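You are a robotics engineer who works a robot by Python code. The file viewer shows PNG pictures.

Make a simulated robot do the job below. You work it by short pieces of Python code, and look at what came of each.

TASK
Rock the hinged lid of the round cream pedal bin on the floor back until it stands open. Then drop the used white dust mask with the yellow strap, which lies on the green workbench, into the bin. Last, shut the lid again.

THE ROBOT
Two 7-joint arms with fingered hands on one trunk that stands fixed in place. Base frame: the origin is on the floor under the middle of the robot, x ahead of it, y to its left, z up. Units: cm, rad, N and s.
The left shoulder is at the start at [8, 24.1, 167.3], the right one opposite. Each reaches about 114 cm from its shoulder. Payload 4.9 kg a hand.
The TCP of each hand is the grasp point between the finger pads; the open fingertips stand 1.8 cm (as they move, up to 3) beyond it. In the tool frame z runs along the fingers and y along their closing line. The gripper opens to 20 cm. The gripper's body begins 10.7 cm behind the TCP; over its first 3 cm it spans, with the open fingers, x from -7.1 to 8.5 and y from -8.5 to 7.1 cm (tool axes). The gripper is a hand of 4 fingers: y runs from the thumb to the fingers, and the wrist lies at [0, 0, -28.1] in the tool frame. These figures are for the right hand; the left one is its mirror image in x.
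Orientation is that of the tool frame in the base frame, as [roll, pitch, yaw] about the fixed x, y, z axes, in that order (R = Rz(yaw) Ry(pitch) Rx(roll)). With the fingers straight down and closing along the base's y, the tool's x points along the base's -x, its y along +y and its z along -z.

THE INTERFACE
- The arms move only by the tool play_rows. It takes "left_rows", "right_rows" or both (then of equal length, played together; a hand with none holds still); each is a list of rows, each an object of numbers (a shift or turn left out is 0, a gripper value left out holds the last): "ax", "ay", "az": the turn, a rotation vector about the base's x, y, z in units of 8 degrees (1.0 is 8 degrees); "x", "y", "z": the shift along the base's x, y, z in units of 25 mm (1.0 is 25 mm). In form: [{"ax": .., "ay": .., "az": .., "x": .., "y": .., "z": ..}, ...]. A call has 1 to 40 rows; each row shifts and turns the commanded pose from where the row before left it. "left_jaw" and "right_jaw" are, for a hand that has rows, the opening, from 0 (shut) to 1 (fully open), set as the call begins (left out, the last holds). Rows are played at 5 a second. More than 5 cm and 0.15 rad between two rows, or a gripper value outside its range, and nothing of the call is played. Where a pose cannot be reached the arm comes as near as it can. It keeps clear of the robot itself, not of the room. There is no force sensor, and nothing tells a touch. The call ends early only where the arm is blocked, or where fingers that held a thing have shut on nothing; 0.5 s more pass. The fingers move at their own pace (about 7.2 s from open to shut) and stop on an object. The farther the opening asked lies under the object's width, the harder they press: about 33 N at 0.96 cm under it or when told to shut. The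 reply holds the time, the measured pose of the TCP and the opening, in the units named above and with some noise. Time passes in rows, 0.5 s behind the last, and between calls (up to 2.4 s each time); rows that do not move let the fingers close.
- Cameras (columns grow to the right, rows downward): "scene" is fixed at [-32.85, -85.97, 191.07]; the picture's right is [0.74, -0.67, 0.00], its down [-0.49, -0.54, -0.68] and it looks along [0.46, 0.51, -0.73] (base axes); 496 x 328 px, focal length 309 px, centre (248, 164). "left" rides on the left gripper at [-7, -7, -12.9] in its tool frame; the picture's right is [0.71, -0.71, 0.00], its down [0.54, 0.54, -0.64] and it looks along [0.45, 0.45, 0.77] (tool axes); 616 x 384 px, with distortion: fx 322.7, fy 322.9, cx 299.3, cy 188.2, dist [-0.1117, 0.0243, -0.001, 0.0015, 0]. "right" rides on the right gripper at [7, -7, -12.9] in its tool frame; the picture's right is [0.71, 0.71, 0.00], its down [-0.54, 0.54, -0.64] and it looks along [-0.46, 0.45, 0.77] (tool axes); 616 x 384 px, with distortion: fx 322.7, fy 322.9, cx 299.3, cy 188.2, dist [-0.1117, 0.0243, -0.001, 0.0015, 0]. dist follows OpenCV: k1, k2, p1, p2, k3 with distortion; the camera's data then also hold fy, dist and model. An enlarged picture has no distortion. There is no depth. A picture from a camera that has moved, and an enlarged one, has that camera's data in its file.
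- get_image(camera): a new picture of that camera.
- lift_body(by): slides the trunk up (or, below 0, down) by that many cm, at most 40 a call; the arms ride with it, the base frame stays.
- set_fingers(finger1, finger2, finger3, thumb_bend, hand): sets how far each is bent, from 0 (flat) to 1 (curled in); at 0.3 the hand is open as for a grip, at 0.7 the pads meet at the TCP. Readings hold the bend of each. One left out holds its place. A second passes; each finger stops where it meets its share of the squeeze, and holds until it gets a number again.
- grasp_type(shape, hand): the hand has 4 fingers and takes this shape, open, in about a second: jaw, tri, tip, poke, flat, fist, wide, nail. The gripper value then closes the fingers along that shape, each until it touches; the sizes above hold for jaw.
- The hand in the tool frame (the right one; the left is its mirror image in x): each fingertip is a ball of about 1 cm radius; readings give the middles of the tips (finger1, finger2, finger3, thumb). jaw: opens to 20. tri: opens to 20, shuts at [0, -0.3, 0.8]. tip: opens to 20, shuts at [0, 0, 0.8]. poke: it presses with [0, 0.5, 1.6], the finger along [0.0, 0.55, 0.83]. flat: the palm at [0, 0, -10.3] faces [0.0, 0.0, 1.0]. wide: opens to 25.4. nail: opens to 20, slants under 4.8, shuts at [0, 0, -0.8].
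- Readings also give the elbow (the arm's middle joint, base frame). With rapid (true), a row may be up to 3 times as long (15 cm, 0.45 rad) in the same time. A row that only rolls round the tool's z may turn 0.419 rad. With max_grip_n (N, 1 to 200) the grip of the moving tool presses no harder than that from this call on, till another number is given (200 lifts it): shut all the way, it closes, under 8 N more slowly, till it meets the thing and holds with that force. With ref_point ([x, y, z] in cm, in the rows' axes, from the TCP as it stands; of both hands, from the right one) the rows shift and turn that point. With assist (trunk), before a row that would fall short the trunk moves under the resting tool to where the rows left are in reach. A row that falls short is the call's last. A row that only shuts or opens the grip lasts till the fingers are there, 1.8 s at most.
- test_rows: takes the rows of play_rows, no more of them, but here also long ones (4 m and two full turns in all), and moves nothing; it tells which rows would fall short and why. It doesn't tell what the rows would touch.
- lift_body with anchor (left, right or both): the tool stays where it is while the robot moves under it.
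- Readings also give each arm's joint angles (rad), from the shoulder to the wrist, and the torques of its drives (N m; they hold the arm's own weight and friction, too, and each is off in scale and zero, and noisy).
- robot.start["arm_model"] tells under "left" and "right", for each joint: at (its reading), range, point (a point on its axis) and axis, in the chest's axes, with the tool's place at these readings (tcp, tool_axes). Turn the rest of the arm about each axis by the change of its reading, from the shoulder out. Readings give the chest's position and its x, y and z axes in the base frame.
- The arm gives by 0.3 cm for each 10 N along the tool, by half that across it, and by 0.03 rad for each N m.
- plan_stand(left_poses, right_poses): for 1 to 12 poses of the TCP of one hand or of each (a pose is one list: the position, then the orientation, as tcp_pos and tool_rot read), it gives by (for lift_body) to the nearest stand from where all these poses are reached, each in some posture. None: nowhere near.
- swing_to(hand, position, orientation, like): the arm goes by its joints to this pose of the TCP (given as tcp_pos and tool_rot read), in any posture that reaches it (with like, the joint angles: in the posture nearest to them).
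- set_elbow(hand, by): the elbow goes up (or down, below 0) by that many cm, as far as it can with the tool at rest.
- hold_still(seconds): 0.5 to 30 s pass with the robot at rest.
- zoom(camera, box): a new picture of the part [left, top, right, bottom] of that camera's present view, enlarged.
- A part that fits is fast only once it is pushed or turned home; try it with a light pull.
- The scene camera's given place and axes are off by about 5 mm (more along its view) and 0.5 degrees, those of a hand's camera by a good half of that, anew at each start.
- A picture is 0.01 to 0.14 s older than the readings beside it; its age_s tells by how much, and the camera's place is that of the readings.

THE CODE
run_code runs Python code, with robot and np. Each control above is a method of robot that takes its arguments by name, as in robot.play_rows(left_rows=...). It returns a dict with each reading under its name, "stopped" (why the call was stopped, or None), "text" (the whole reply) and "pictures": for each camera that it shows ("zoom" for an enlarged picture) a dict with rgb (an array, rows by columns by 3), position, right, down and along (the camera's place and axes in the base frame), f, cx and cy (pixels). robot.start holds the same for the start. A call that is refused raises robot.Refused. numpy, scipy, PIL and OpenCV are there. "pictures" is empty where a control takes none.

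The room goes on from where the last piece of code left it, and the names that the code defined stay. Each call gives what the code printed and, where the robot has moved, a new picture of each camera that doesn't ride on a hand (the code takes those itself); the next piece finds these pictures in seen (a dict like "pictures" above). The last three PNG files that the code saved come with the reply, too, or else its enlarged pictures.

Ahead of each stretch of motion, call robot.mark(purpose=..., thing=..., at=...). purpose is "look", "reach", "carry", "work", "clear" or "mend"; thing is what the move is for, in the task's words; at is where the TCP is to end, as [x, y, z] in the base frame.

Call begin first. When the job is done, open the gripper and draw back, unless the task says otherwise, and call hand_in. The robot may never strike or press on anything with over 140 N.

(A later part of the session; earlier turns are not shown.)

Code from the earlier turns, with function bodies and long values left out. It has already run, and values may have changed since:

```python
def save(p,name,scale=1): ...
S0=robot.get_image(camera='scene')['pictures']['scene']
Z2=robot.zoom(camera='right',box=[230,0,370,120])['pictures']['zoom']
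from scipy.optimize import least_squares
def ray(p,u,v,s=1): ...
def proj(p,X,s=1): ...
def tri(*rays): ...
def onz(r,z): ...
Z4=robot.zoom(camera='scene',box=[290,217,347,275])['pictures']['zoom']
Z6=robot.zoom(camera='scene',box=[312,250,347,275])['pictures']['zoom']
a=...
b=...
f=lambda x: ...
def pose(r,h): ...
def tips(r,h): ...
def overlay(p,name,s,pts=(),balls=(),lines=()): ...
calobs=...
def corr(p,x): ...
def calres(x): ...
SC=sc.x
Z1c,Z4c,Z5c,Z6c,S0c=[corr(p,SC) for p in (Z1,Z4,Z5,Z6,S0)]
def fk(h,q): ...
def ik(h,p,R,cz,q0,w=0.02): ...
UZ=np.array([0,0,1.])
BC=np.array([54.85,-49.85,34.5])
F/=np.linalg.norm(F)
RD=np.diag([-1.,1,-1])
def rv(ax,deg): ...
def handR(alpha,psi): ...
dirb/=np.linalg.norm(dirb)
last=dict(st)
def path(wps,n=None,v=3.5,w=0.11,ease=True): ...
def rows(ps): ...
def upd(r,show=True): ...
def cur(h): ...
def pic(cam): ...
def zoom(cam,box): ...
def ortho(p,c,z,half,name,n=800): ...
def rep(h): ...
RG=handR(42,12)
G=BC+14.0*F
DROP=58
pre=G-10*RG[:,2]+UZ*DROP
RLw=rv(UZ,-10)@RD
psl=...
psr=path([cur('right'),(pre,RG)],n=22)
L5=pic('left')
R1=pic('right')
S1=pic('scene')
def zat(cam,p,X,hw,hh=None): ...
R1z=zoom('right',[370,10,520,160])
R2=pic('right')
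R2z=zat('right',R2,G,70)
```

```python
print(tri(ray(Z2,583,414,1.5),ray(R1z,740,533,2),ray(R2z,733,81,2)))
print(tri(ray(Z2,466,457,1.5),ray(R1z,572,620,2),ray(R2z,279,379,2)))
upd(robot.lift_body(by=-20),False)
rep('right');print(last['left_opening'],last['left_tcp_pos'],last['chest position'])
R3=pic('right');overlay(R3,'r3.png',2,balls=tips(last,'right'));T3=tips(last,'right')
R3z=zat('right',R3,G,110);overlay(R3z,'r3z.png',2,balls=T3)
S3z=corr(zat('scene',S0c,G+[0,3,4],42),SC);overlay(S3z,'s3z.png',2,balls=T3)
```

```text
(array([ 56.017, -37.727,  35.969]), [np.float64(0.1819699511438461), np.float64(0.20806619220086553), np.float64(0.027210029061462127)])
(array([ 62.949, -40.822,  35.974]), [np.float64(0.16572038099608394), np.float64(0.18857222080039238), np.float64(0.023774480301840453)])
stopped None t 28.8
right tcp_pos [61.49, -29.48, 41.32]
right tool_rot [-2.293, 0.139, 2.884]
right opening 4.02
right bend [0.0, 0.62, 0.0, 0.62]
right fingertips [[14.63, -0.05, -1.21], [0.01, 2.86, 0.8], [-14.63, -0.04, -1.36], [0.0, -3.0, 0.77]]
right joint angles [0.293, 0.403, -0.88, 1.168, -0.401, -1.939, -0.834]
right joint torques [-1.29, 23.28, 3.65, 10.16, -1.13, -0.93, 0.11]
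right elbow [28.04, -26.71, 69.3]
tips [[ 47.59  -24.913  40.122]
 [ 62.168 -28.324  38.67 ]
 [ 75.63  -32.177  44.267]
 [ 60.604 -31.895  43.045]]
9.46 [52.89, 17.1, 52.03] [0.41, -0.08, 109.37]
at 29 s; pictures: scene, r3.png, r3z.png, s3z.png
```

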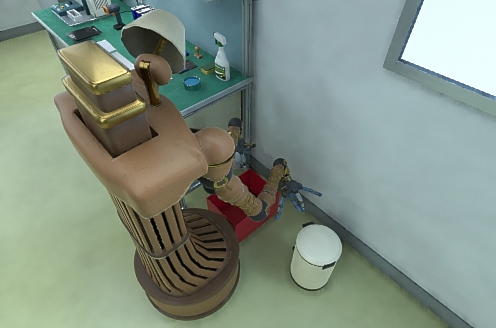

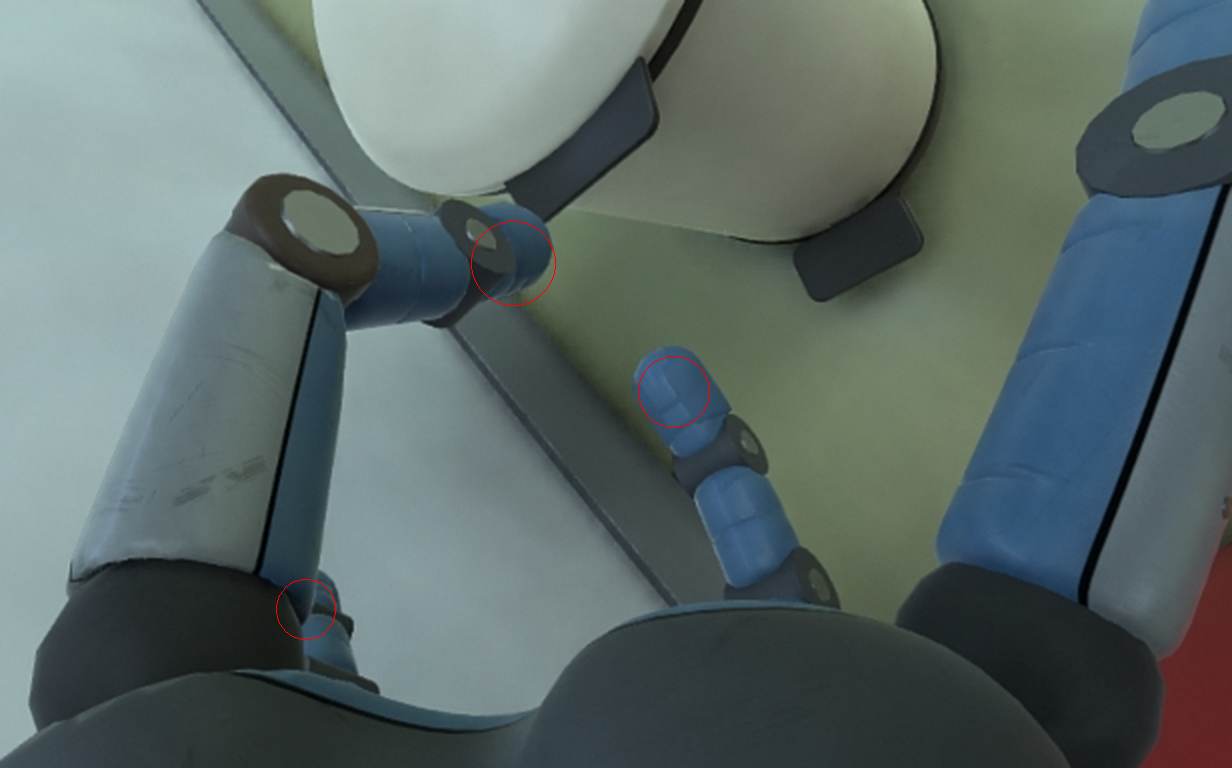

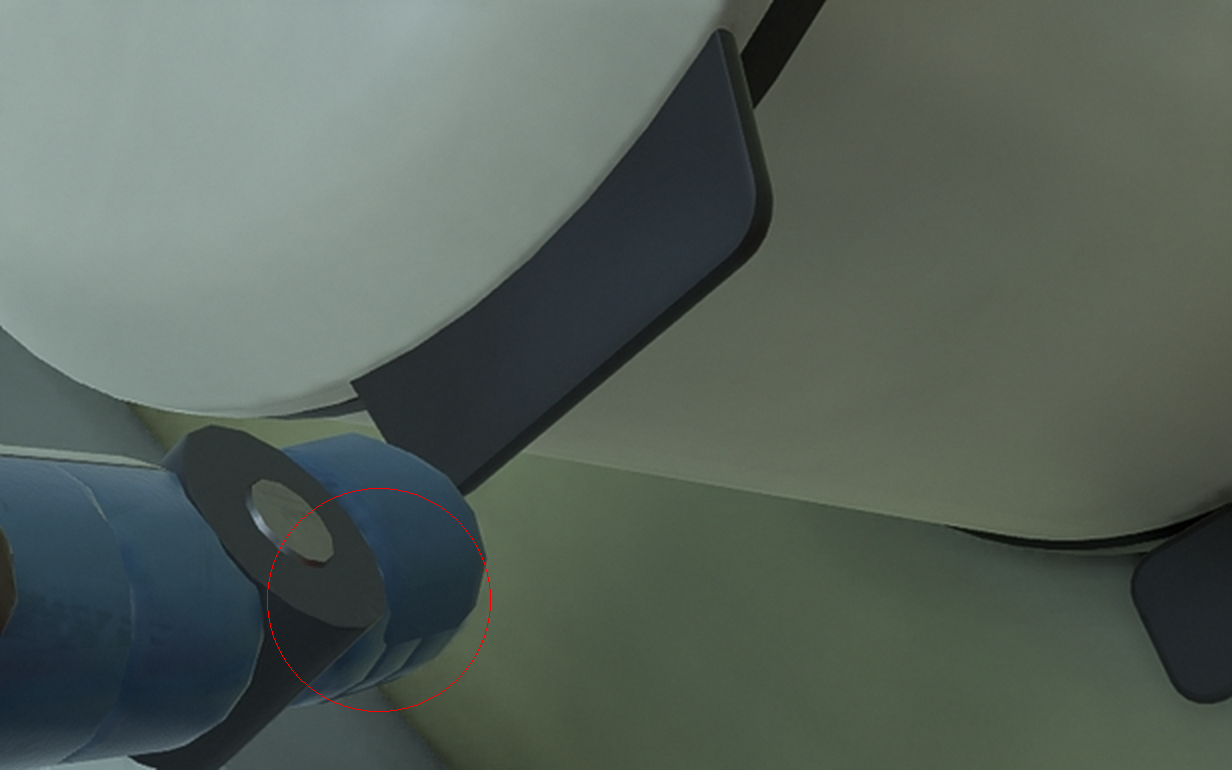

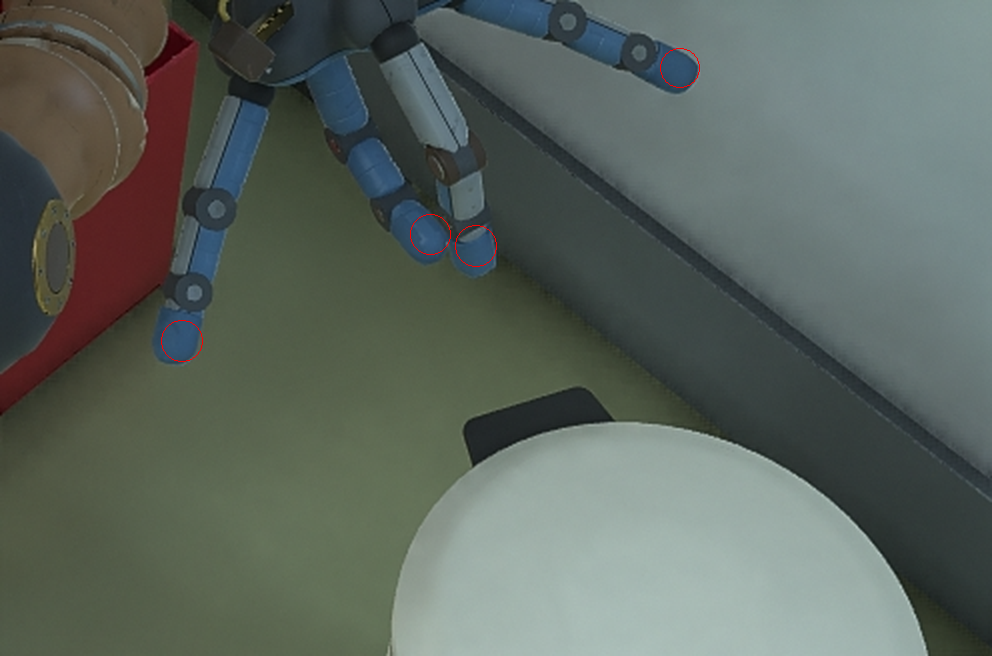

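```python
def hcorr(p,x):
    B=np.stack([p['right'],p['down'],p['along']],1)
    return corr(p,np.r_[B@x[:3],B@x[3:6]])
S3raw=dict(S3z);S3raw.update({k:S0[k] for k in('position','right','down','along')})
obsA=[('h',Z2,(583,414),1.5),('h',R1z,(740,533),2),('h',R2z,(733,81),2),('h',R3z,(720,29),2),('s',Z4,(322,126),2)]
obsB=[('h',Z2,(466,457),1.5),('h',R1z,(572,620),2),('h',R2z,(279,379),2),('h',R3z,(351,381),2),('s',Z4,(457,83),2)]
obsC=[('h',Z2,(313,54),1.5),('h',R1z,(364,195),2),('s',Z6,(643,286),2)]
obsD=[('h',R1z,(494,96),2),('s',Z6,(347,387),2)]
known=[('s',p,uv,2,X) for p,X,uv in calobs]+[('s',S3raw,(177,341),2,T3[0]),('s',S3raw,(426,239),2,T3[1]),('s',S3raw,(676,72),2,T3[2]),('s',S3raw,(474,253),2,T3[3]),
   ('h',R3,(671,383),2,T3[1]),('h',R3,(506,249),2,T3[3])]
def dev(k,p,uv,s,X,x):
    q=hcorr(p,x[6:12]) if k=='h' else corr(p,x[:6])
    o,d=ray(q,*uv,s);return np.cross(X-o,d),np.linalg.norm(X-o)
def ba(x):
    r=[]
    for i,ob in enumerate((obsA,obsB,obsC,obsD)):
        for k,p,uv,s in ob:
            e,L=dev(k,p,uv,s,x[12+3*i:15+3*i],x);r+=list(e/(0.1+0.001*L if k=='h' else 0.1))
    for k,p,uv,s,X in known:
        e,L=dev(k,p,uv,s,X,x);r+=list(e/(0.12 if k=='h' else 0.2))
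    return r+list(x[:3]/0.006)+list(x[3:6]/0.6)+list(x[6:9]/0.004)+list(x[9:12]/0.25)
sb=least_squares(ba,np.r_[SC,np.zeros(6),56,-37,35,63,-40,35,53,-62,35,47,-59,35]);x=sb.x
print(x[:6],x[6:12]);print(x[12:].reshape(-1,3));print(np.sqrt(np.mean(sb.fun**2)),np.sqrt(np.diag(np.linalg.inv(sb.jac.T@sb.jac)))[12:])
SC=x[:6];HC=x[6:12];PA,PB,PC,PD=x[12:].reshape(-1,3)
zt=(PA[2]+PB[2])/2
E=[onz(ray(hcorr(R3z,HC),*q,2),zt) for q in [(470,480),(738,249)]]+[onz(ray(hcorr(R2z,HC),*q,2),zt) for q in [(420,479),(745,279)]]
print(np.array(E))
lid=[(286,400),(312,280),(545,77),(620,66),(720,90),(800,150),(845,240),(848,320),(820,425),(770,502),(500,627),(400,598),(320,525)]
rs=[ray(corr(Z4,SC),*q,2) for q in a]+[ray(hcorr(Z2,HC),*q,1.5) for q in b]+[ray(hcorr(R1z,HC),*q,2) for q in lid]
s=least_squares(f,[55,-48,32,12]);print(s.x,np.round(s.fun,2))
print('dirs',np.degrees(np.arctan2(*(PB-PA)[[1,0]])),np.degrees(np.arctan2(*(E[0]-E[1])[[1,0]])),np.degrees(np.arctan2(*((PA+PB-PC-PD)[[1,0]])))-90)
```

```text
[-0.004 -0.006 -0.001  0.599  0.458 -0.797] [ 0.003  0.002 -0.003  0.111  0.312 -0.342]
[[ 55.81  -37.562  35.523]
 [ 62.811 -40.608  35.643]
 [ 52.875 -62.189  36.056]
 [ 46.739 -59.522  36.005]]
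0.4872053219325866 [0.109 0.108 0.171 0.115 0.112 0.165 0.166 0.132 0.293 0.172 0.137 0.301]
[[ 62.563 -37.631  35.583]
 [ 57.717 -35.558  35.583]
 [ 62.719 -37.827  35.583]
 [ 57.808 -35.703  35.583]]
[ 54.589 -50.069  35.62   12.495] [ 0.03  0.16  0.14  0.01  0.01 -0.02  0.06  0.06  0.05 -0.    0.07  0.16
  0.19  0.01 -0.21 -0.22 -0.19 -0.02 -0.07  0.06  0.15  0.09  0.16  0.07
 -0.06 -0.03 -0.03 -0.08 -0.08 -0.17  0.04  0.04 -0.03 -0.03 -0.2  -0.16
 -0.06 -0.08  0.02  0.04  0.07 -0.02  0.05]
dirs -23.509415581831917 -23.16047223535447 -23.58165699394523
at 29 s; pictures: none, as the robot has not moved
```

```python
BC=np.array([54.55,-50.05,35.3]);F=np.array([np.cos(np.radians(66.5)),np.sin(np.radians(66.5)),0]);H=np.cross(F,UZ)
HINGE=BC-12.3*F
def tcp_for_f2(X,R,opening): return X-R@np.array([0,opening/2+0.9,0.8])
def loc(X): X=np.atleast_2d(X)-BC;return np.stack([X@F,X@H,X[:,2]],1)
RG=handR(38,12)
w1=tcp_for_f2(BC+18.5*F-0.6*UZ,handR(39.5,12),5.5);w2=tcp_for_f2(BC+16*F-1.7*UZ,RG,5.5);w3=tcp_for_f2(BC+13.9*F-1.9*UZ,RG,5.5)
ps=path([cur('right'),(w1,handR(39.5,12)),(w2,RG),(w3,RG)],n=10)
t=robot.test_rows(right_rows=rows(ps))['text'];print(t,w3)
if t.startswith('every'):
    robot.mark(purpose='reach',thing='lid of the pedal bin',at=[round(float(x),1) for x in w3])
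    upd(robot.play_rows(right_rows=rows(ps),right_jaw=0.275),False);rep('right');print(loc(tips(last,'right')),last['left_opening'])
    T4=tips(last,'right');R4=hcorr(pic('right'),HC)
    def lidlines(th,hinge=None):
        hinge=HINGE if hinge is None else hinge
        R=rv(H,th);an=np.linspace(0,2*np.pi,60)
        circ=BC+0.3*UZ+12.5*(np.outer(np.cos(an),F)+np.outer(np.sin(an),H))
        tab=np.array([BC+0.3*UZ+f_*F+h_*H for f_,h_ in[(11.9,-3.82),(14.57,-3.82),(14.57,3.82),(11.9,3.82)]])
        return [(q-hinge)@R.T+hinge for q in(circ,tab)]
    overlay(R4,'r4.png',2,balls=T4,lines=lidlines(0)[1:])
    S4z=corr(zat('scene',S0c,BC+10*F+3*UZ,42),SC);overlay(S4z,'s4z.png',2,balls=T4,lines=lidlines(0))
```

```text
every row is in reach
right fingertips at the last pose, as now bent (base frame): [[45.4, -34.3, 35.6], [59.9, -37.8, 33.9], [73.5, -41.3, 39.3], [58.4, -41.2, 38.6]] [ 59.29  -38.732  36.758]
stopped None t 31.1
right tcp_pos [59.19, -38.88, 36.56]
right tool_rot [-2.226, 0.131, 2.895]
right opening 5.53
right bend [0.0, 0.59, 0.0, 0.59]
right fingertips [[14.63, -0.05, -1.21], [0.05, 3.8, 0.73], [-14.63, -0.04, -1.36], [0.01, -3.77, 0.8]]
right joint angles [0.45, 0.347, -0.902, 1.084, -0.522, -1.784, -0.89]
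right joint torques [-1.16, 21.02, 2.27, 9.29, -1.4, -1.02, 0.16]
right elbow [25.14, -28.69, 68.05]
tips [[ 45.252 -34.414  35.419]
 [ 60.004 -37.294  33.125]
 [ 73.404 -41.371  39.324]
 [ 58.148 -41.641  39.039]]
[[ 10.632 -14.761   0.119]
 [ 13.873  -0.085  -2.175]
 [ 15.477  13.83    4.024]
 [  9.147  -0.054   3.739]] 9.46
at 31 s; pictures: scene, r4.png, s4z.png
```

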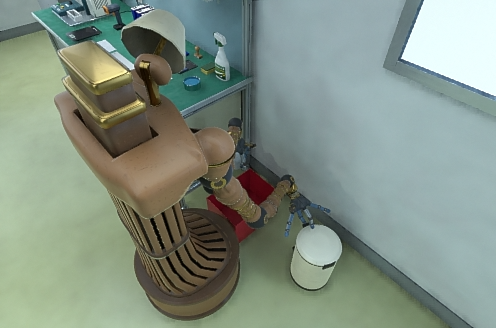

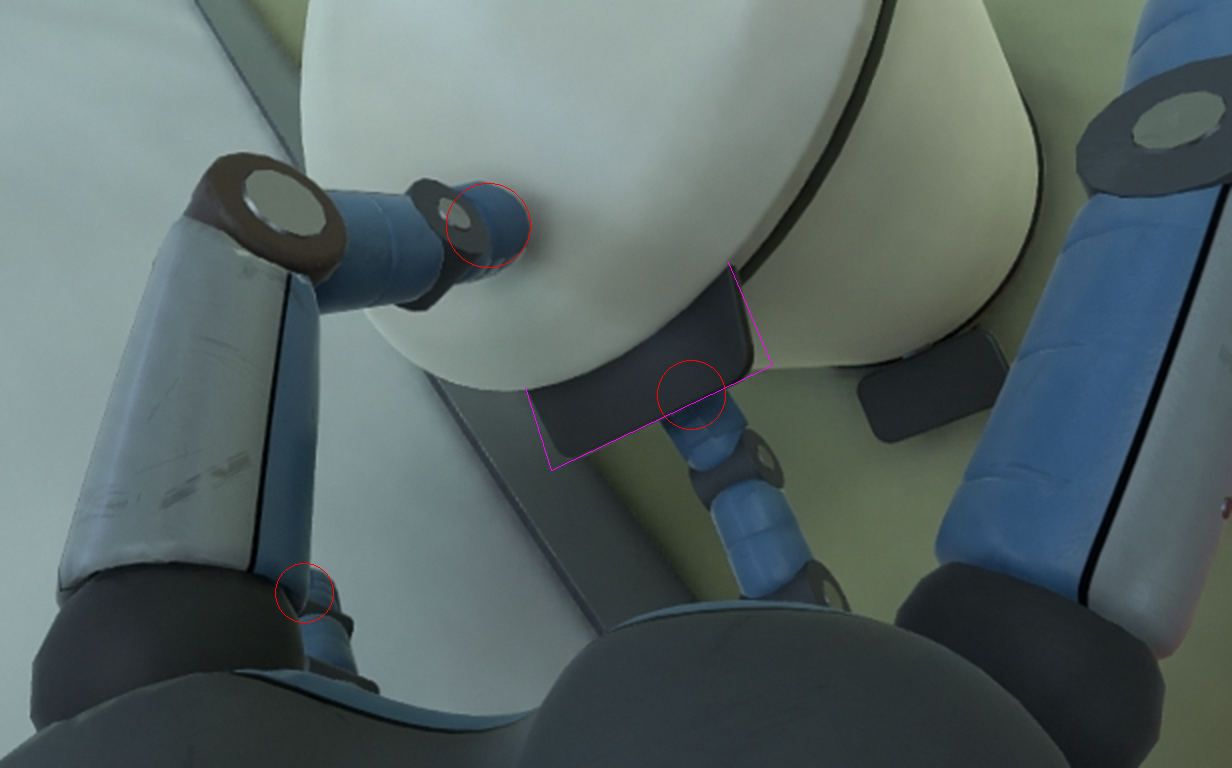

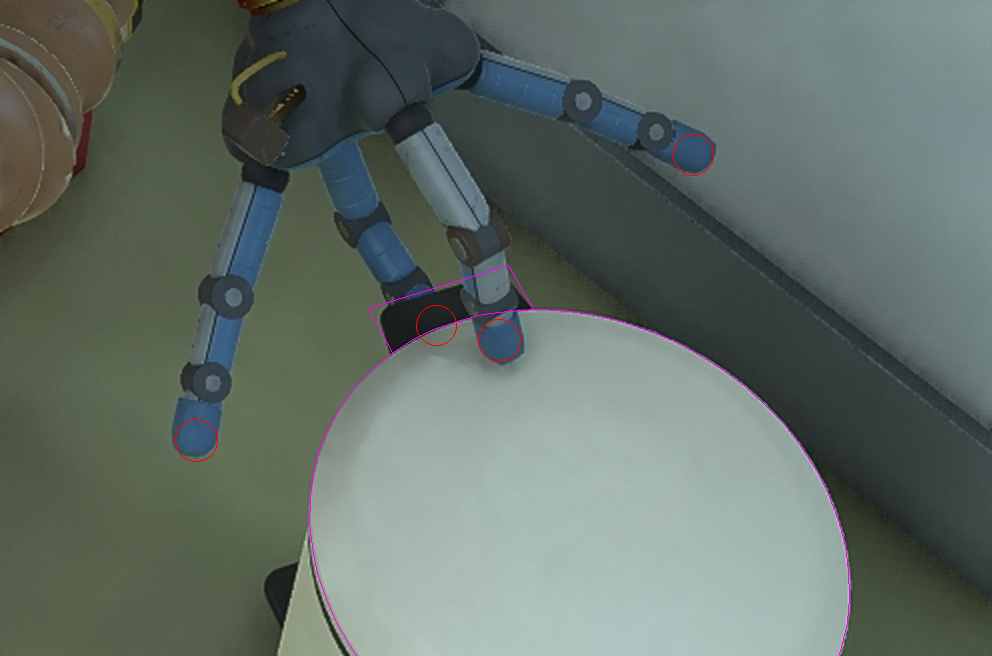

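```python
def lidpose(th,rho,al,op,psi=12,n=-1.2):
    R=handR(al,psi);return tcp_for_f2(HINGE+rv(H,th)@(rho*F+n*UZ),R,op),R
wps=[cur('right'),lidpose(2,26.1,38,5.7),lidpose(8,26.0,39,5.7),lidpose(17,25.7,42,5.7),lidpose(26,25.5,45,5.7),lidpose(35,25.5,49,5.7)]
ps=path(wps,n=16,v=1.5)
t=robot.test_rows(right_rows=rows(ps))['text'];print(t)
if t.startswith('every'):
    robot.mark(purpose='work',thing='lid of the pedal bin',at=[round(float(x),1) for x in lidpose(95,25.3,82,3)[0]])
    upd(robot.play_rows(right_rows=rows(ps)),False);rep('right');print(loc(tips(last,'right')),last['left_opening'])
    T5=tips(last,'right');R5=hcorr(pic('right'),HC)
    overlay(R5,'r5.png',2,balls=T5,lines=lidlines(35)[1:])
    S5z=corr(zat('scene',S0c,BC+5*UZ,62),SC);overlay(S5z,'s5z.png',2,balls=T5,lines=lidlines(35)+lidlines(0)[:1])
```

```text
every row is in reach
right fingertips at the last pose, as now bent (base frame): [[43.4, -38.8, 50.8], [58.3, -41.5, 49.1], [71.2, -46.5, 55.4], [56.1, -46.6, 54.0]]
stopped None t 34.6
right tcp_pos [57.38, -43.34, 52.14]
right tool_rot [-2.412, 0.159, 2.872]
right opening 5.48
right bend [0.0, 0.59, 0.0, 0.59]
right fingertips [[14.63, -0.05, -1.21], [0.05, 3.8, 0.73], [-14.63, -0.04, -1.36], [0.01, -3.77, 0.8]]
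right joint angles [0.773, 0.197, -0.885, 1.719, -0.621, -1.929, -1.346]
right joint torques [-0.22, 17.37, 2.44, 11.87, -1.62, -0.2, 0.15]
right elbow [18.35, -29.99, 65.97]
tips [[ 43.518 -38.712  50.747]
 [ 58.427 -41.195  49.094]
 [ 71.378 -46.298  55.484]
 [ 56.187 -46.479  54.031]]
[[  5.999 -14.638  15.447]
 [  9.666   0.025  13.794]
 [ 10.151  13.937  20.184]
 [  3.927   0.078  18.731]] 9.46
at 35 s; pictures: scene, r5.png, s5z.png
```

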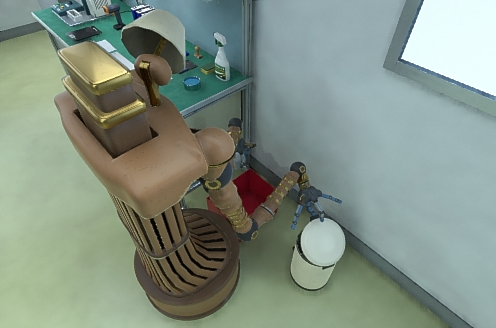

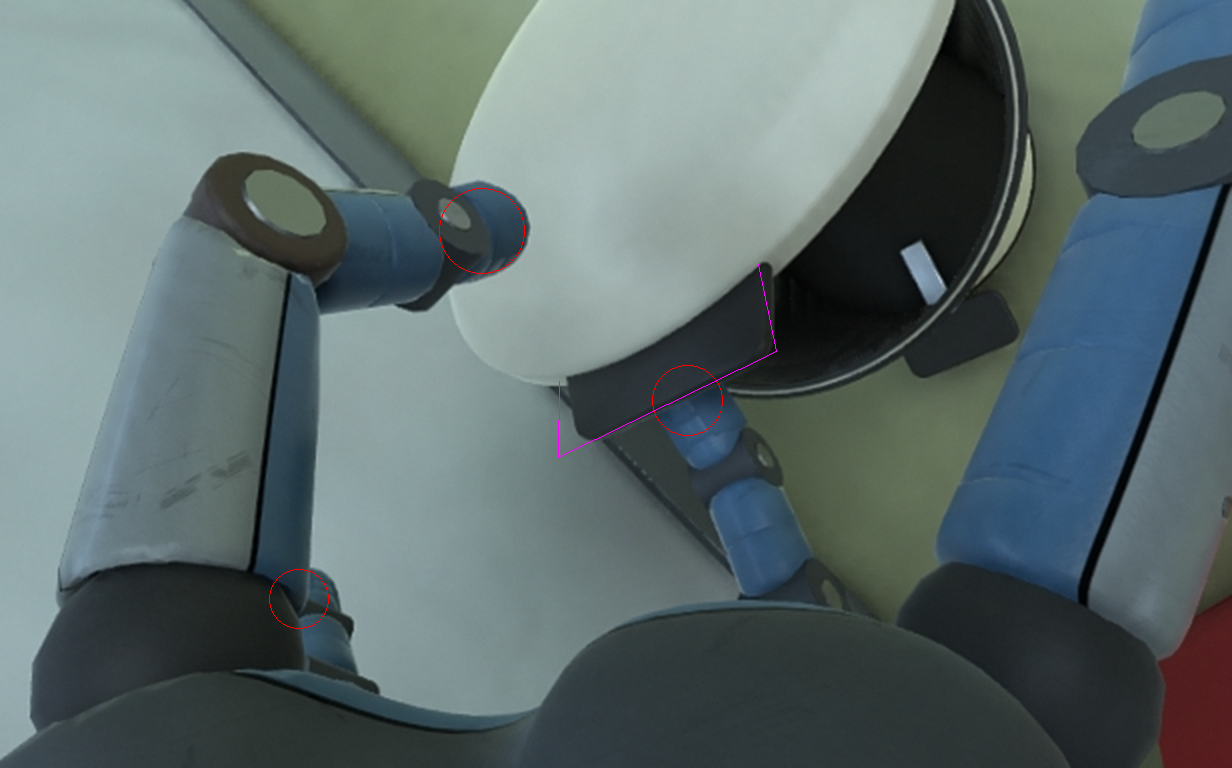

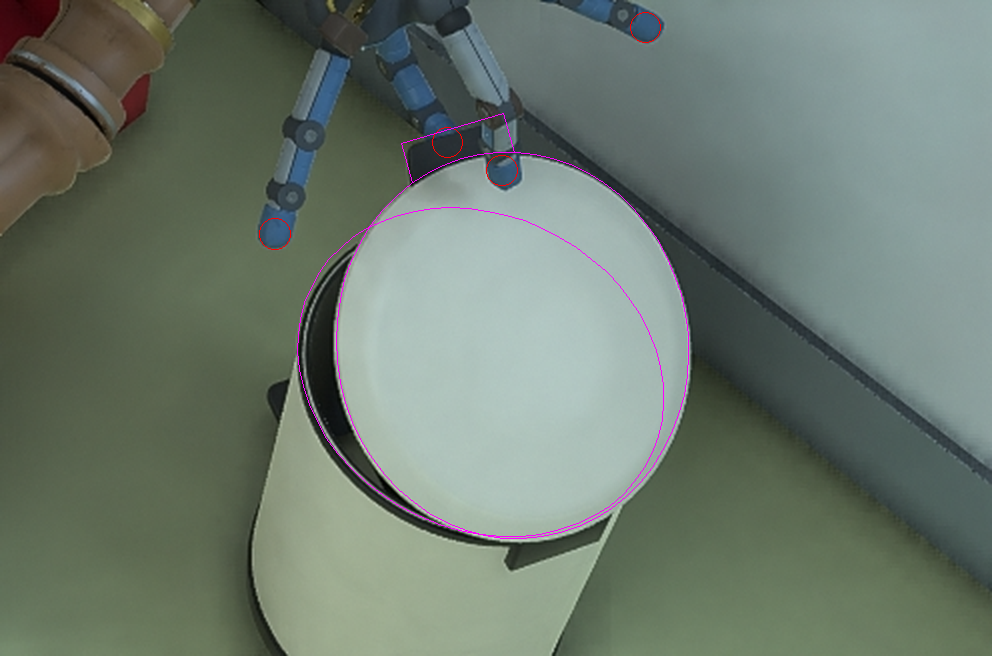

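```python
wps=[cur('right'),lidpose(47,25.4,56,3.2,13),lidpose(58,25.3,64,3.2,14),lidpose(68,25.3,71,3.2,15),lidpose(78,25.2,79,3.2,16),lidpose(88,25.2,86,3.2,17)]
ps=path(wps,n=18,v=1.5)
t=robot.test_rows(right_rows=rows(ps))['text'];print(t)
if t.startswith('every'):
    upd(robot.play_rows(right_rows=rows(ps),right_jaw=0.15),False);rep('right');print(loc(tips(last,'right')),last['left_opening'])
    T6=tips(last,'right');R6=hcorr(pic('right'),HC)
    overlay(R6,'r6.png',2,balls=T6,lines=lidlines(88)[1:])
    S6z=corr(zat('scene',S0c,BC+10*UZ-4*F,70),SC);overlay(S6z,'s6z.png',2,balls=T6,lines=lidlines(88)+lidlines(0)[:1])
```

```text
every row is in reach
right fingertips at the last pose, as now bent (base frame): [[35.9, -56.3, 58.4], [50.8, -58.5, 60.3], [61.8, -66.8, 66.8], [47.9, -65.3, 60.9]]
stopped None t 38.6
right tcp_pos [48.87, -61.84, 61.43]
right tool_rot [-3.067, 0.292, 2.752]
right opening 2.96
right bend [0.0, 0.64, 0.0, 0.64]
right fingertips [[14.46, -0.01, -1.33], [0.05, 2.52, 0.85], [-14.63, -0.04, -1.36], [-0.02, -2.42, 0.8]]
right joint angles [1.203, 0.204, -0.49, 2.058, 0.122, -1.932, -1.817]
right joint torques [-1.1, 17.66, 1.9, 11.11, -0.16, 0.69, 0.08]
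right elbow [14.44, -35.33, 66.17]
tips [[ 35.74  -56.353  58.538]
 [ 50.032 -59.669  60.424]
 [ 61.492 -66.956  66.943]
 [ 48.113 -64.202  60.844]]
[[-13.28  -14.736  23.238]
 [-10.623  -0.308  25.124]
 [-12.736  13.108  31.643]
 [-15.545  -0.26   25.544]] 9.48
at 39 s; pictures: scene, r6.png, s6z.png
```

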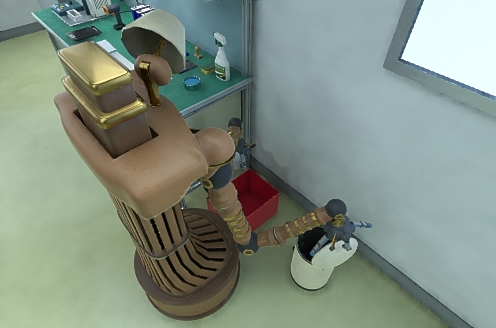

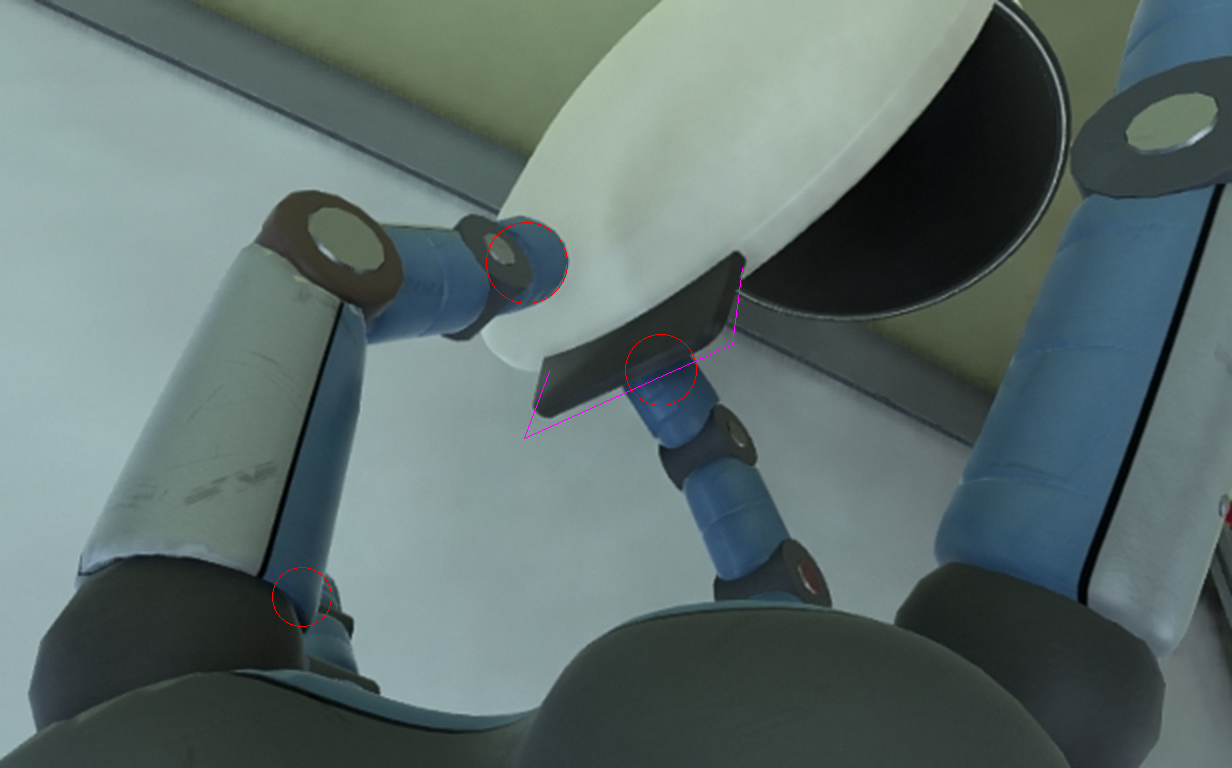

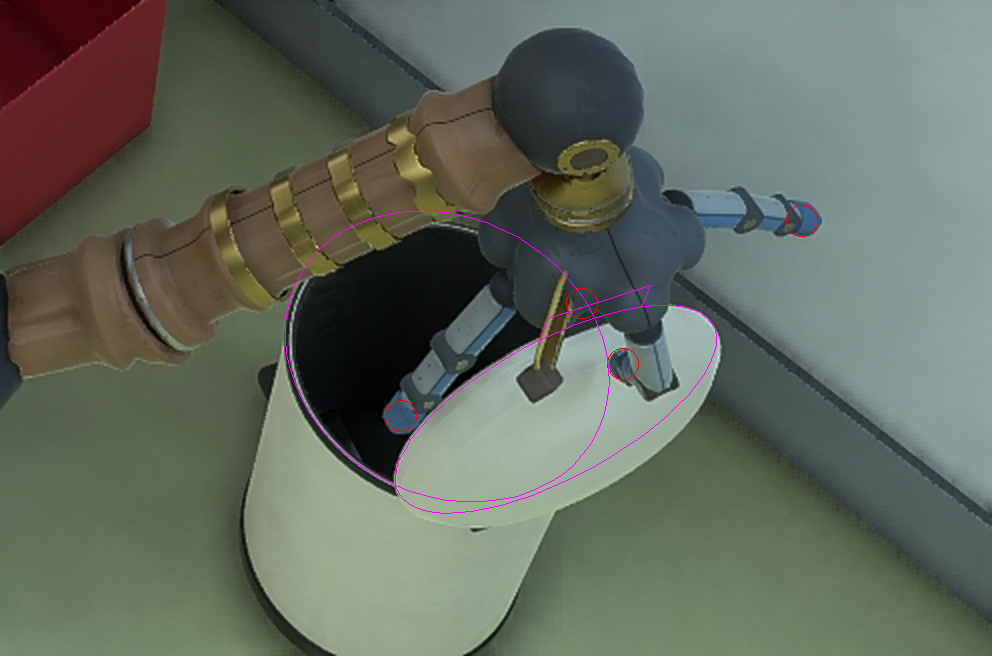

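```python
def tabest(p,A,B,s=2):
    ra,rb=ray(p,*A,s),ray(p,*B,s)
    def r(x):
        c=BC+x[0]*F+x[1]*H+x[2]*UZ
        return np.r_[np.cross(c-3.82*H-ra[0],ra[1]),np.cross(c+3.82*H-rb[0],rb[1])]
    x=least_squares(r,[0,0,10]).x
    return x,'angle',np.degrees(np.arctan2(x[2],x[0]+12.3))-0.7,'rho',np.hypot(x[2],x[0]+12.3)
print(tabest(R4,(728,264),(526,390)));print(tabest(R5,(763,263),(566,378)));print(tabest(R6,(738,252),(547,358)))
ps=path([cur('right'),lidpose(95,25.0,91,3.2,17)],n=6,v=1.5)
upd(robot.play_rows(right_rows=rows(ps)),False);rep('right');print(loc(tips(last,'right')),last['left_opening'])
T7=tips(last,'right');R7=hcorr(pic('right'),HC)
overlay(R7,'r7.png',2,balls=T7,lines=lidlines(95)[1:])
S7z=corr(zat('scene',S0c,BC+10*UZ-4*F,70),SC);overlay(S7z,'s7z.png',2,balls=T7,lines=lidlines(95)+lidlines(0)[:1])
```

```text
(array([11.947,  0.042,  0.284]), 'angle', np.float64(-0.02986933471789943), 'rho', np.float64(24.249078040543804))
(array([ 7.306,  0.007, 13.749]), 'angle', np.float64(34.34091943869246), 'rho', np.float64(23.946570654593618))
(array([-12.02 ,   0.003,  23.802]), 'angle', np.float64(88.62561774929533), 'rho', np.float64(23.803565387147284))
stopped None t 40.1
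right tcp_pos [48.29, -64.35, 60.87]
right tool_rot [3.123, 0.297, 2.727]
right opening 2.99
right bend [0.0, 0.64, 0.0, 0.64]
right fingertips [[14.46, -0.01, -1.33], [0.05, 2.52, 0.85], [-14.63, -0.04, -1.36], [-0.02, -2.42, 0.8]]
right joint angles [1.234, 0.237, -0.433, 1.997, 0.241, -1.929, -1.841]
right joint torques [-0.14, 19.58, 1.15, 10.63, 0.12, 0.48, 0.12]
right elbow [14.35, -36.85, 66.71]
tips [[ 35.264 -58.655  57.91 ]
 [ 49.483 -62.105  60.088]
 [ 60.704 -69.885  66.451]
 [ 47.565 -66.658  60.068]]
[[-15.582 -14.255  22.61 ]
 [-13.076   0.16   24.788]
 [-15.736  13.553  31.151]
 [-18.016   0.217  24.768]] 9.47
at 40 s; pictures: scene, r7.png, s7z.png
```

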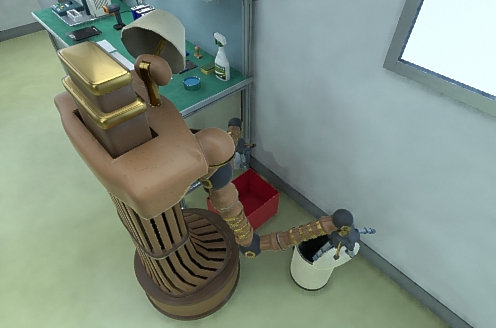

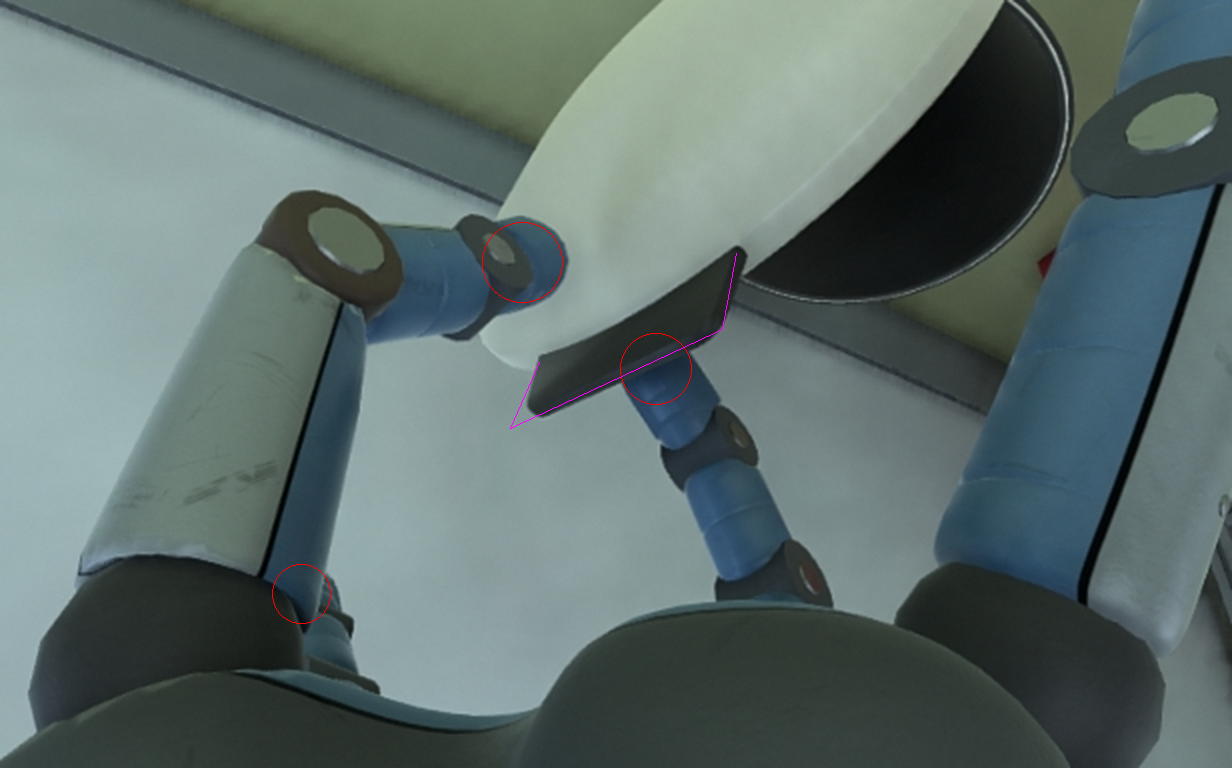

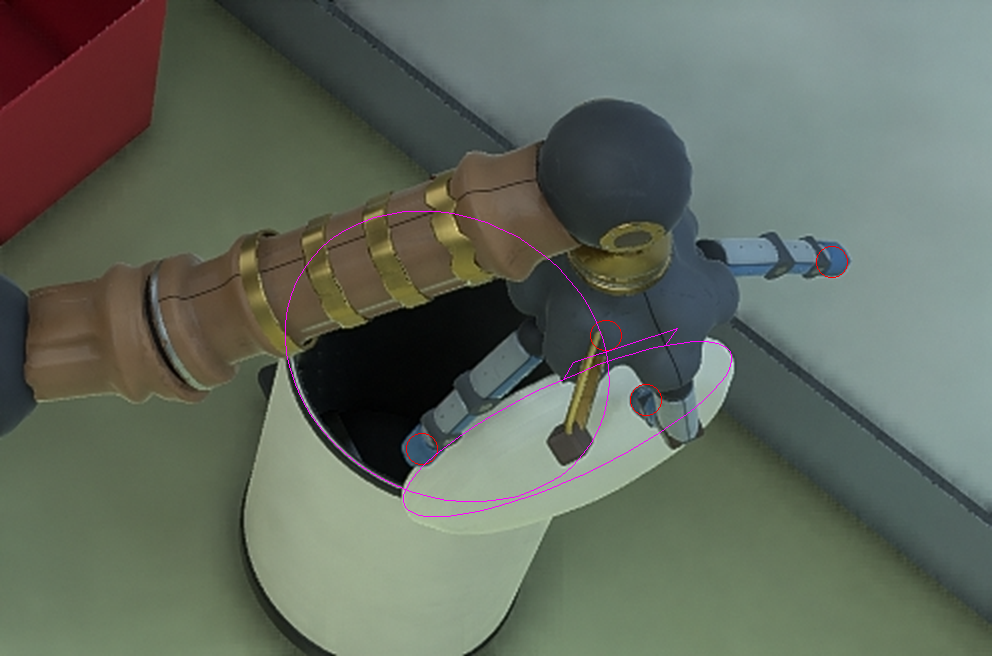

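```python
print(tabest(R7,(738,246),(540,356)))
ps=path([cur('right'),lidpose(101,24.9,95,3.2,17)],n=5,v=1.5)
upd(robot.play_rows(right_rows=rows(ps)),False);rep('right');print(loc(tips(last,'right')),last['left_opening'])
T8=tips(last,'right');R8=hcorr(pic('right'),HC)
overlay(R8,'r8.png',2,balls=T8,lines=lidlines(101)[1:])
S8z=corr(zat('scene',S0c,BC+10*UZ-4*F,70),SC);overlay(S8z,'s8z.png',2,balls=T8,lines=lidlines(101)+lidlines(0)[:1])
```

```text
(array([-14.79 ,  -0.075,  23.917]), 'angle', np.float64(95.2433319599679), 'rho', np.float64(24.04590627088349))
stopped None t 41.6
right tcp_pos [46.98, -66.81, 60.61]
right tool_rot [3.044, 0.298, 2.708]
right opening 2.92
right bend [0.0, 0.63, 0.0, 0.64]
right fingertips [[14.46, -0.01, -1.33], [0.01, 2.6, 0.82], [-14.63, -0.04, -1.36], [0.06, -2.61, 0.82]]
right joint angles [1.267, 0.272, -0.379, 1.934, 0.34, -1.932, -1.878]
right joint torques [2.47, 20.98, 3.16, 9.51, -1.36, 0.85, 0.11]
right elbow [14.28, -38.64, 67.1]
tips [[ 34.025 -60.966  57.629]
 [ 48.242 -64.455  60.069]
 [ 59.239 -72.676  66.196]
 [ 46.155 -69.203  59.569]]
[[-18.195 -14.47   22.329]
 [-15.725  -0.041  24.769]
 [-18.879  13.322  30.896]
 [-20.911  -0.061  24.269]] 9.47
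at 42 s; pictures: scene, r8.png, s8z.png
```

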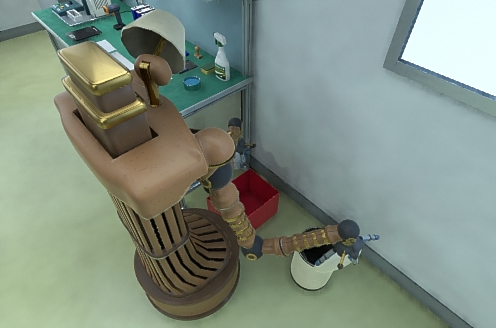

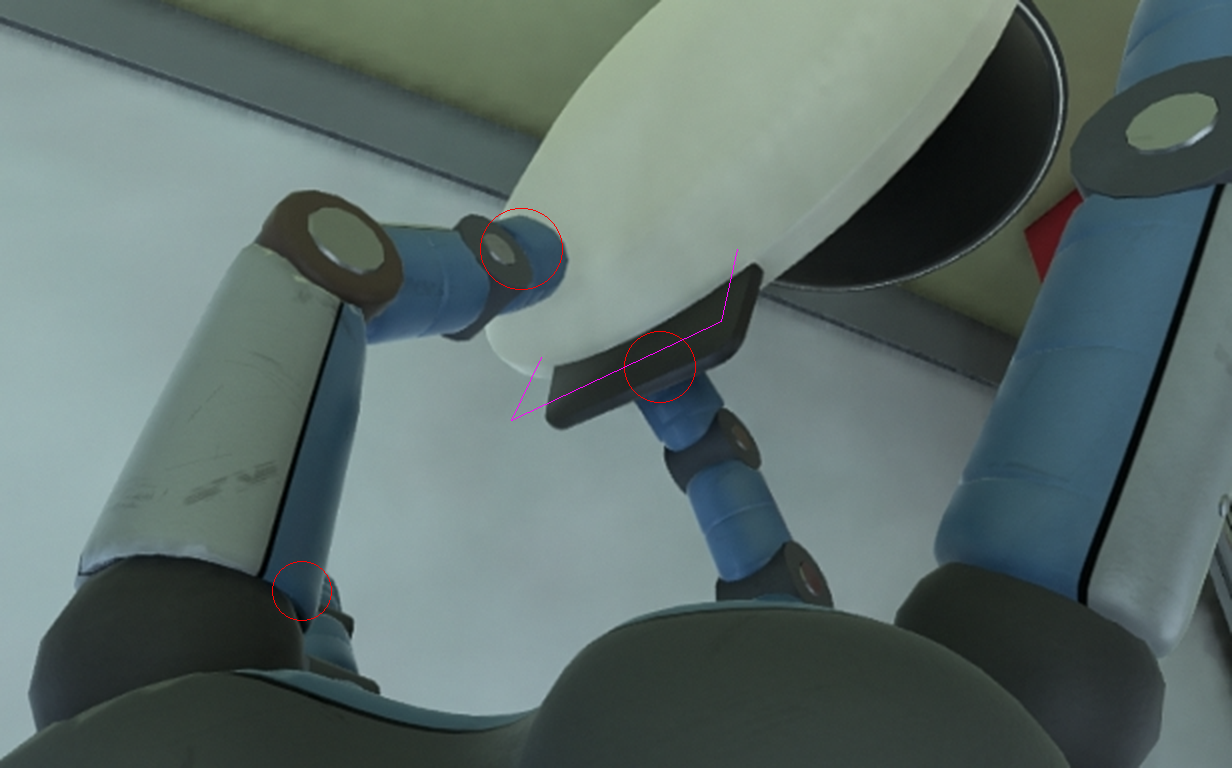

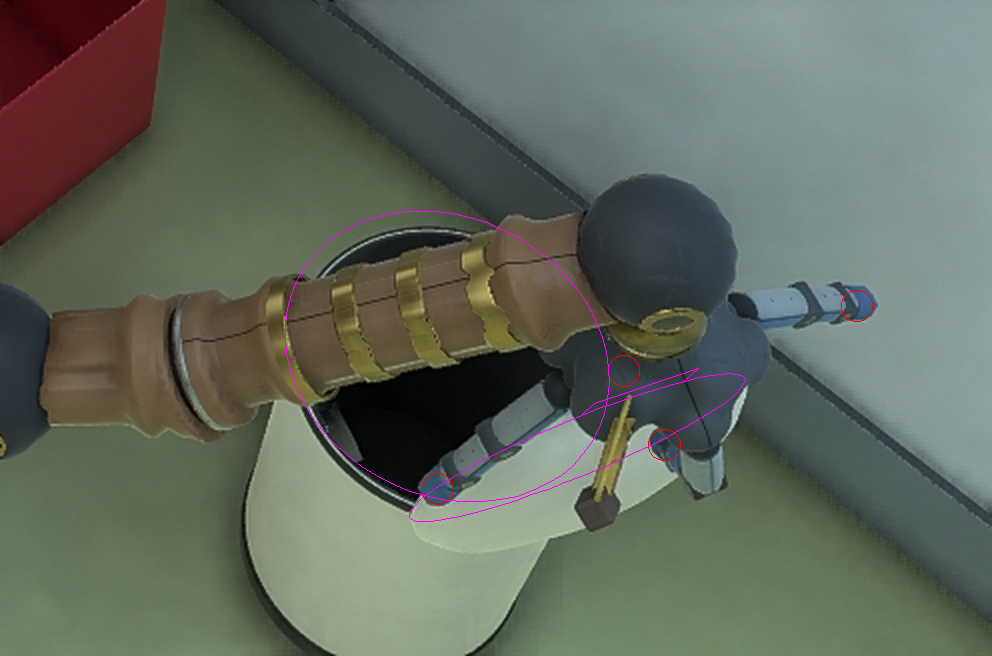

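```python
print(tabest(R8,(755,263),(553,368)))
Rr=handR(91,17);pr=BC-14.9*F+25.0*UZ-0.8*Rr[:,2]
robot.mark(purpose='mend',thing='lid of the pedal bin',at=[round(float(x),1) for x in pr])
ps=path([cur('right'),(pr,Rr)],n=10,v=1.5)
upd(robot.play_rows(right_rows=rows(ps),right_jaw=0.3),False);rep('right');print(loc(tips(last,'right')),last['left_opening'])
T9=tips(last,'right');R9=hcorr(pic('right'),HC)
overlay(R9,'r9.png',2,balls=T9,lines=lidlines(95)[1:])
S9z=corr(zat('scene',S0c,BC+10*UZ-4*F,70),SC);overlay(S9z,'s9z.png',2,balls=T9,lines=lidlines(95)+lidlines(0)[:1])
```

```text
(array([-16.877,  -0.269,  24.029]), 'angle', np.float64(100.08347436581576), 'rho', np.float64(24.461373209712598))
stopped None t 44.0
right tcp_pos [48.45, -63.71, 61.04]
right tool_rot [3.135, 0.291, 2.723]
right opening 5.95
right bend [0.0, 0.58, 0.0, 0.58]
right fingertips [[14.46, -0.01, -1.33], [0.0, 4.04, 0.8], [-14.63, -0.04, -1.36], [0.05, -4.02, 0.75]]
right joint angles [1.218, 0.23, -0.429, 2.009, 0.222, -1.934, -1.827]
right joint torques [0.78, 18.69, 1.33, 11.77, 0.09, 0.6, 0.05]
right elbow [14.49, -36.8, 66.44]
tips [[ 35.438 -57.942  58.165]
 [ 50.297 -60.104  60.299]
 [ 60.879 -69.293  66.54 ]
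 [ 46.978 -67.449  60.282]]
[[-14.858 -14.38   22.865]
 [-10.916   0.109  24.999]
 [-15.123  13.477  31.24 ]
 [-18.976  -0.006  24.982]] 9.42
at 44 s; pictures: scene, r9.png, s9z.png
```

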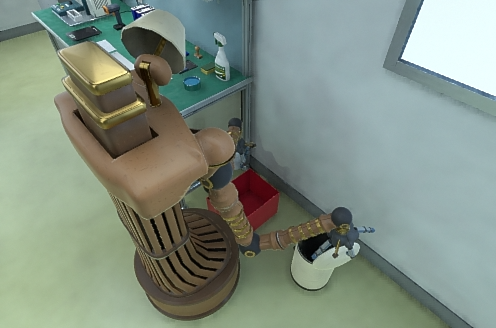

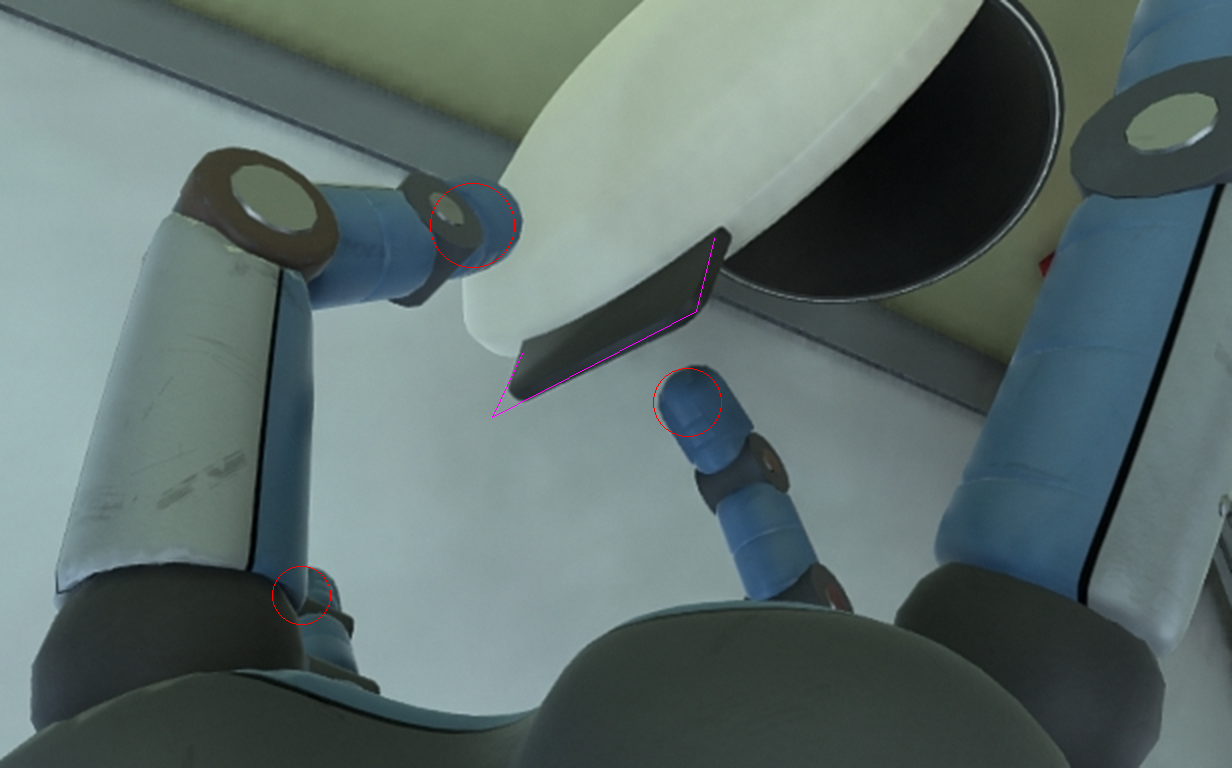

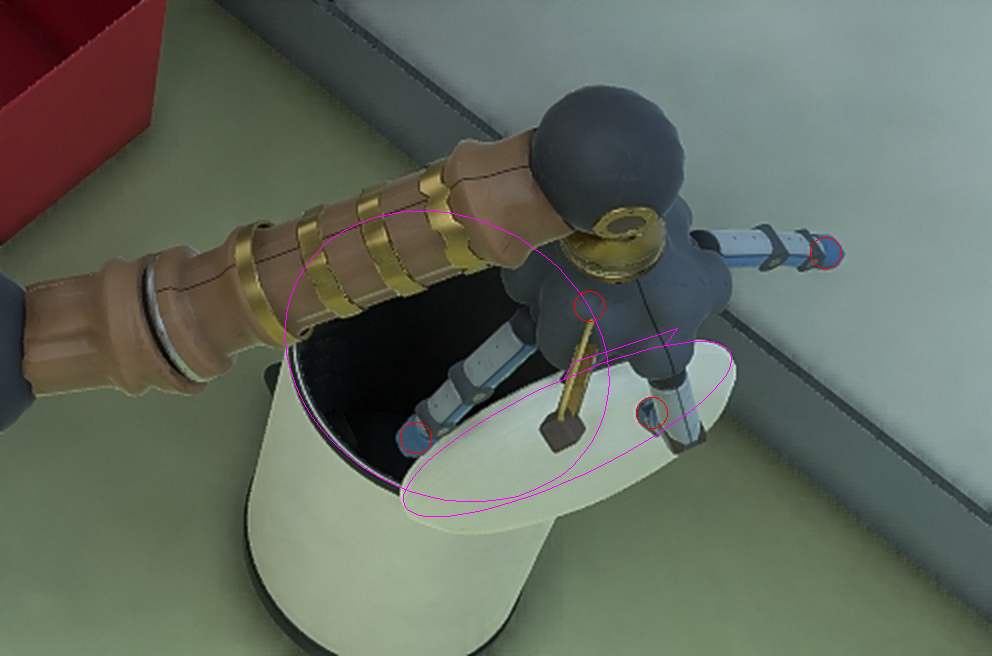

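```python
print(tabest(R9,(722,227),(523,341)))
pR,RR=cur('right');PR_tab=(pR.copy(),RR.copy())
def leftR(tilt): return rv(np.cross(dirb,UZ),tilt)@rv(UZ,-10)@RD
PDrop=np.array([55.1,-49.4,42.])
psl=path([cur('left'),(np.array([54,-12,52.]),leftR(13)),(np.array([54.8,-39,48.]),leftR(28)),(PDrop,leftR(33))],n=24)
psr=path([cur('right'),(pR+5.5*UZ-0.5*F,RR)],n=7);psr=psr+[psr[-1]]*(len(psl)-len(psr))
t=robot.test_rows(left_rows=rows(psl),right_rows=rows(psr))['text'];print(t)
```

```text
(array([-14.938,  -0.355,  24.028]), 'angle', np.float64(95.56525707964686), 'rho', np.float64(24.172102982381176))
every row is in reach
left fingertips at the last pose, as now bent (base frame): [[60.1, -50.3, 43.3], [56.5, -45.4, 39.5], [50.4, -49.4, 39.4], [54.0, -54.9, 43.7]]
right fingertips at the last pose, as now bent (base frame): [[35.2, -58.4, 63.6], [50.0, -60.6, 65.8], [60.6, -69.7, 72.0], [46.8, -67.9, 65.7]]
at 44 s; pictures: scene
```

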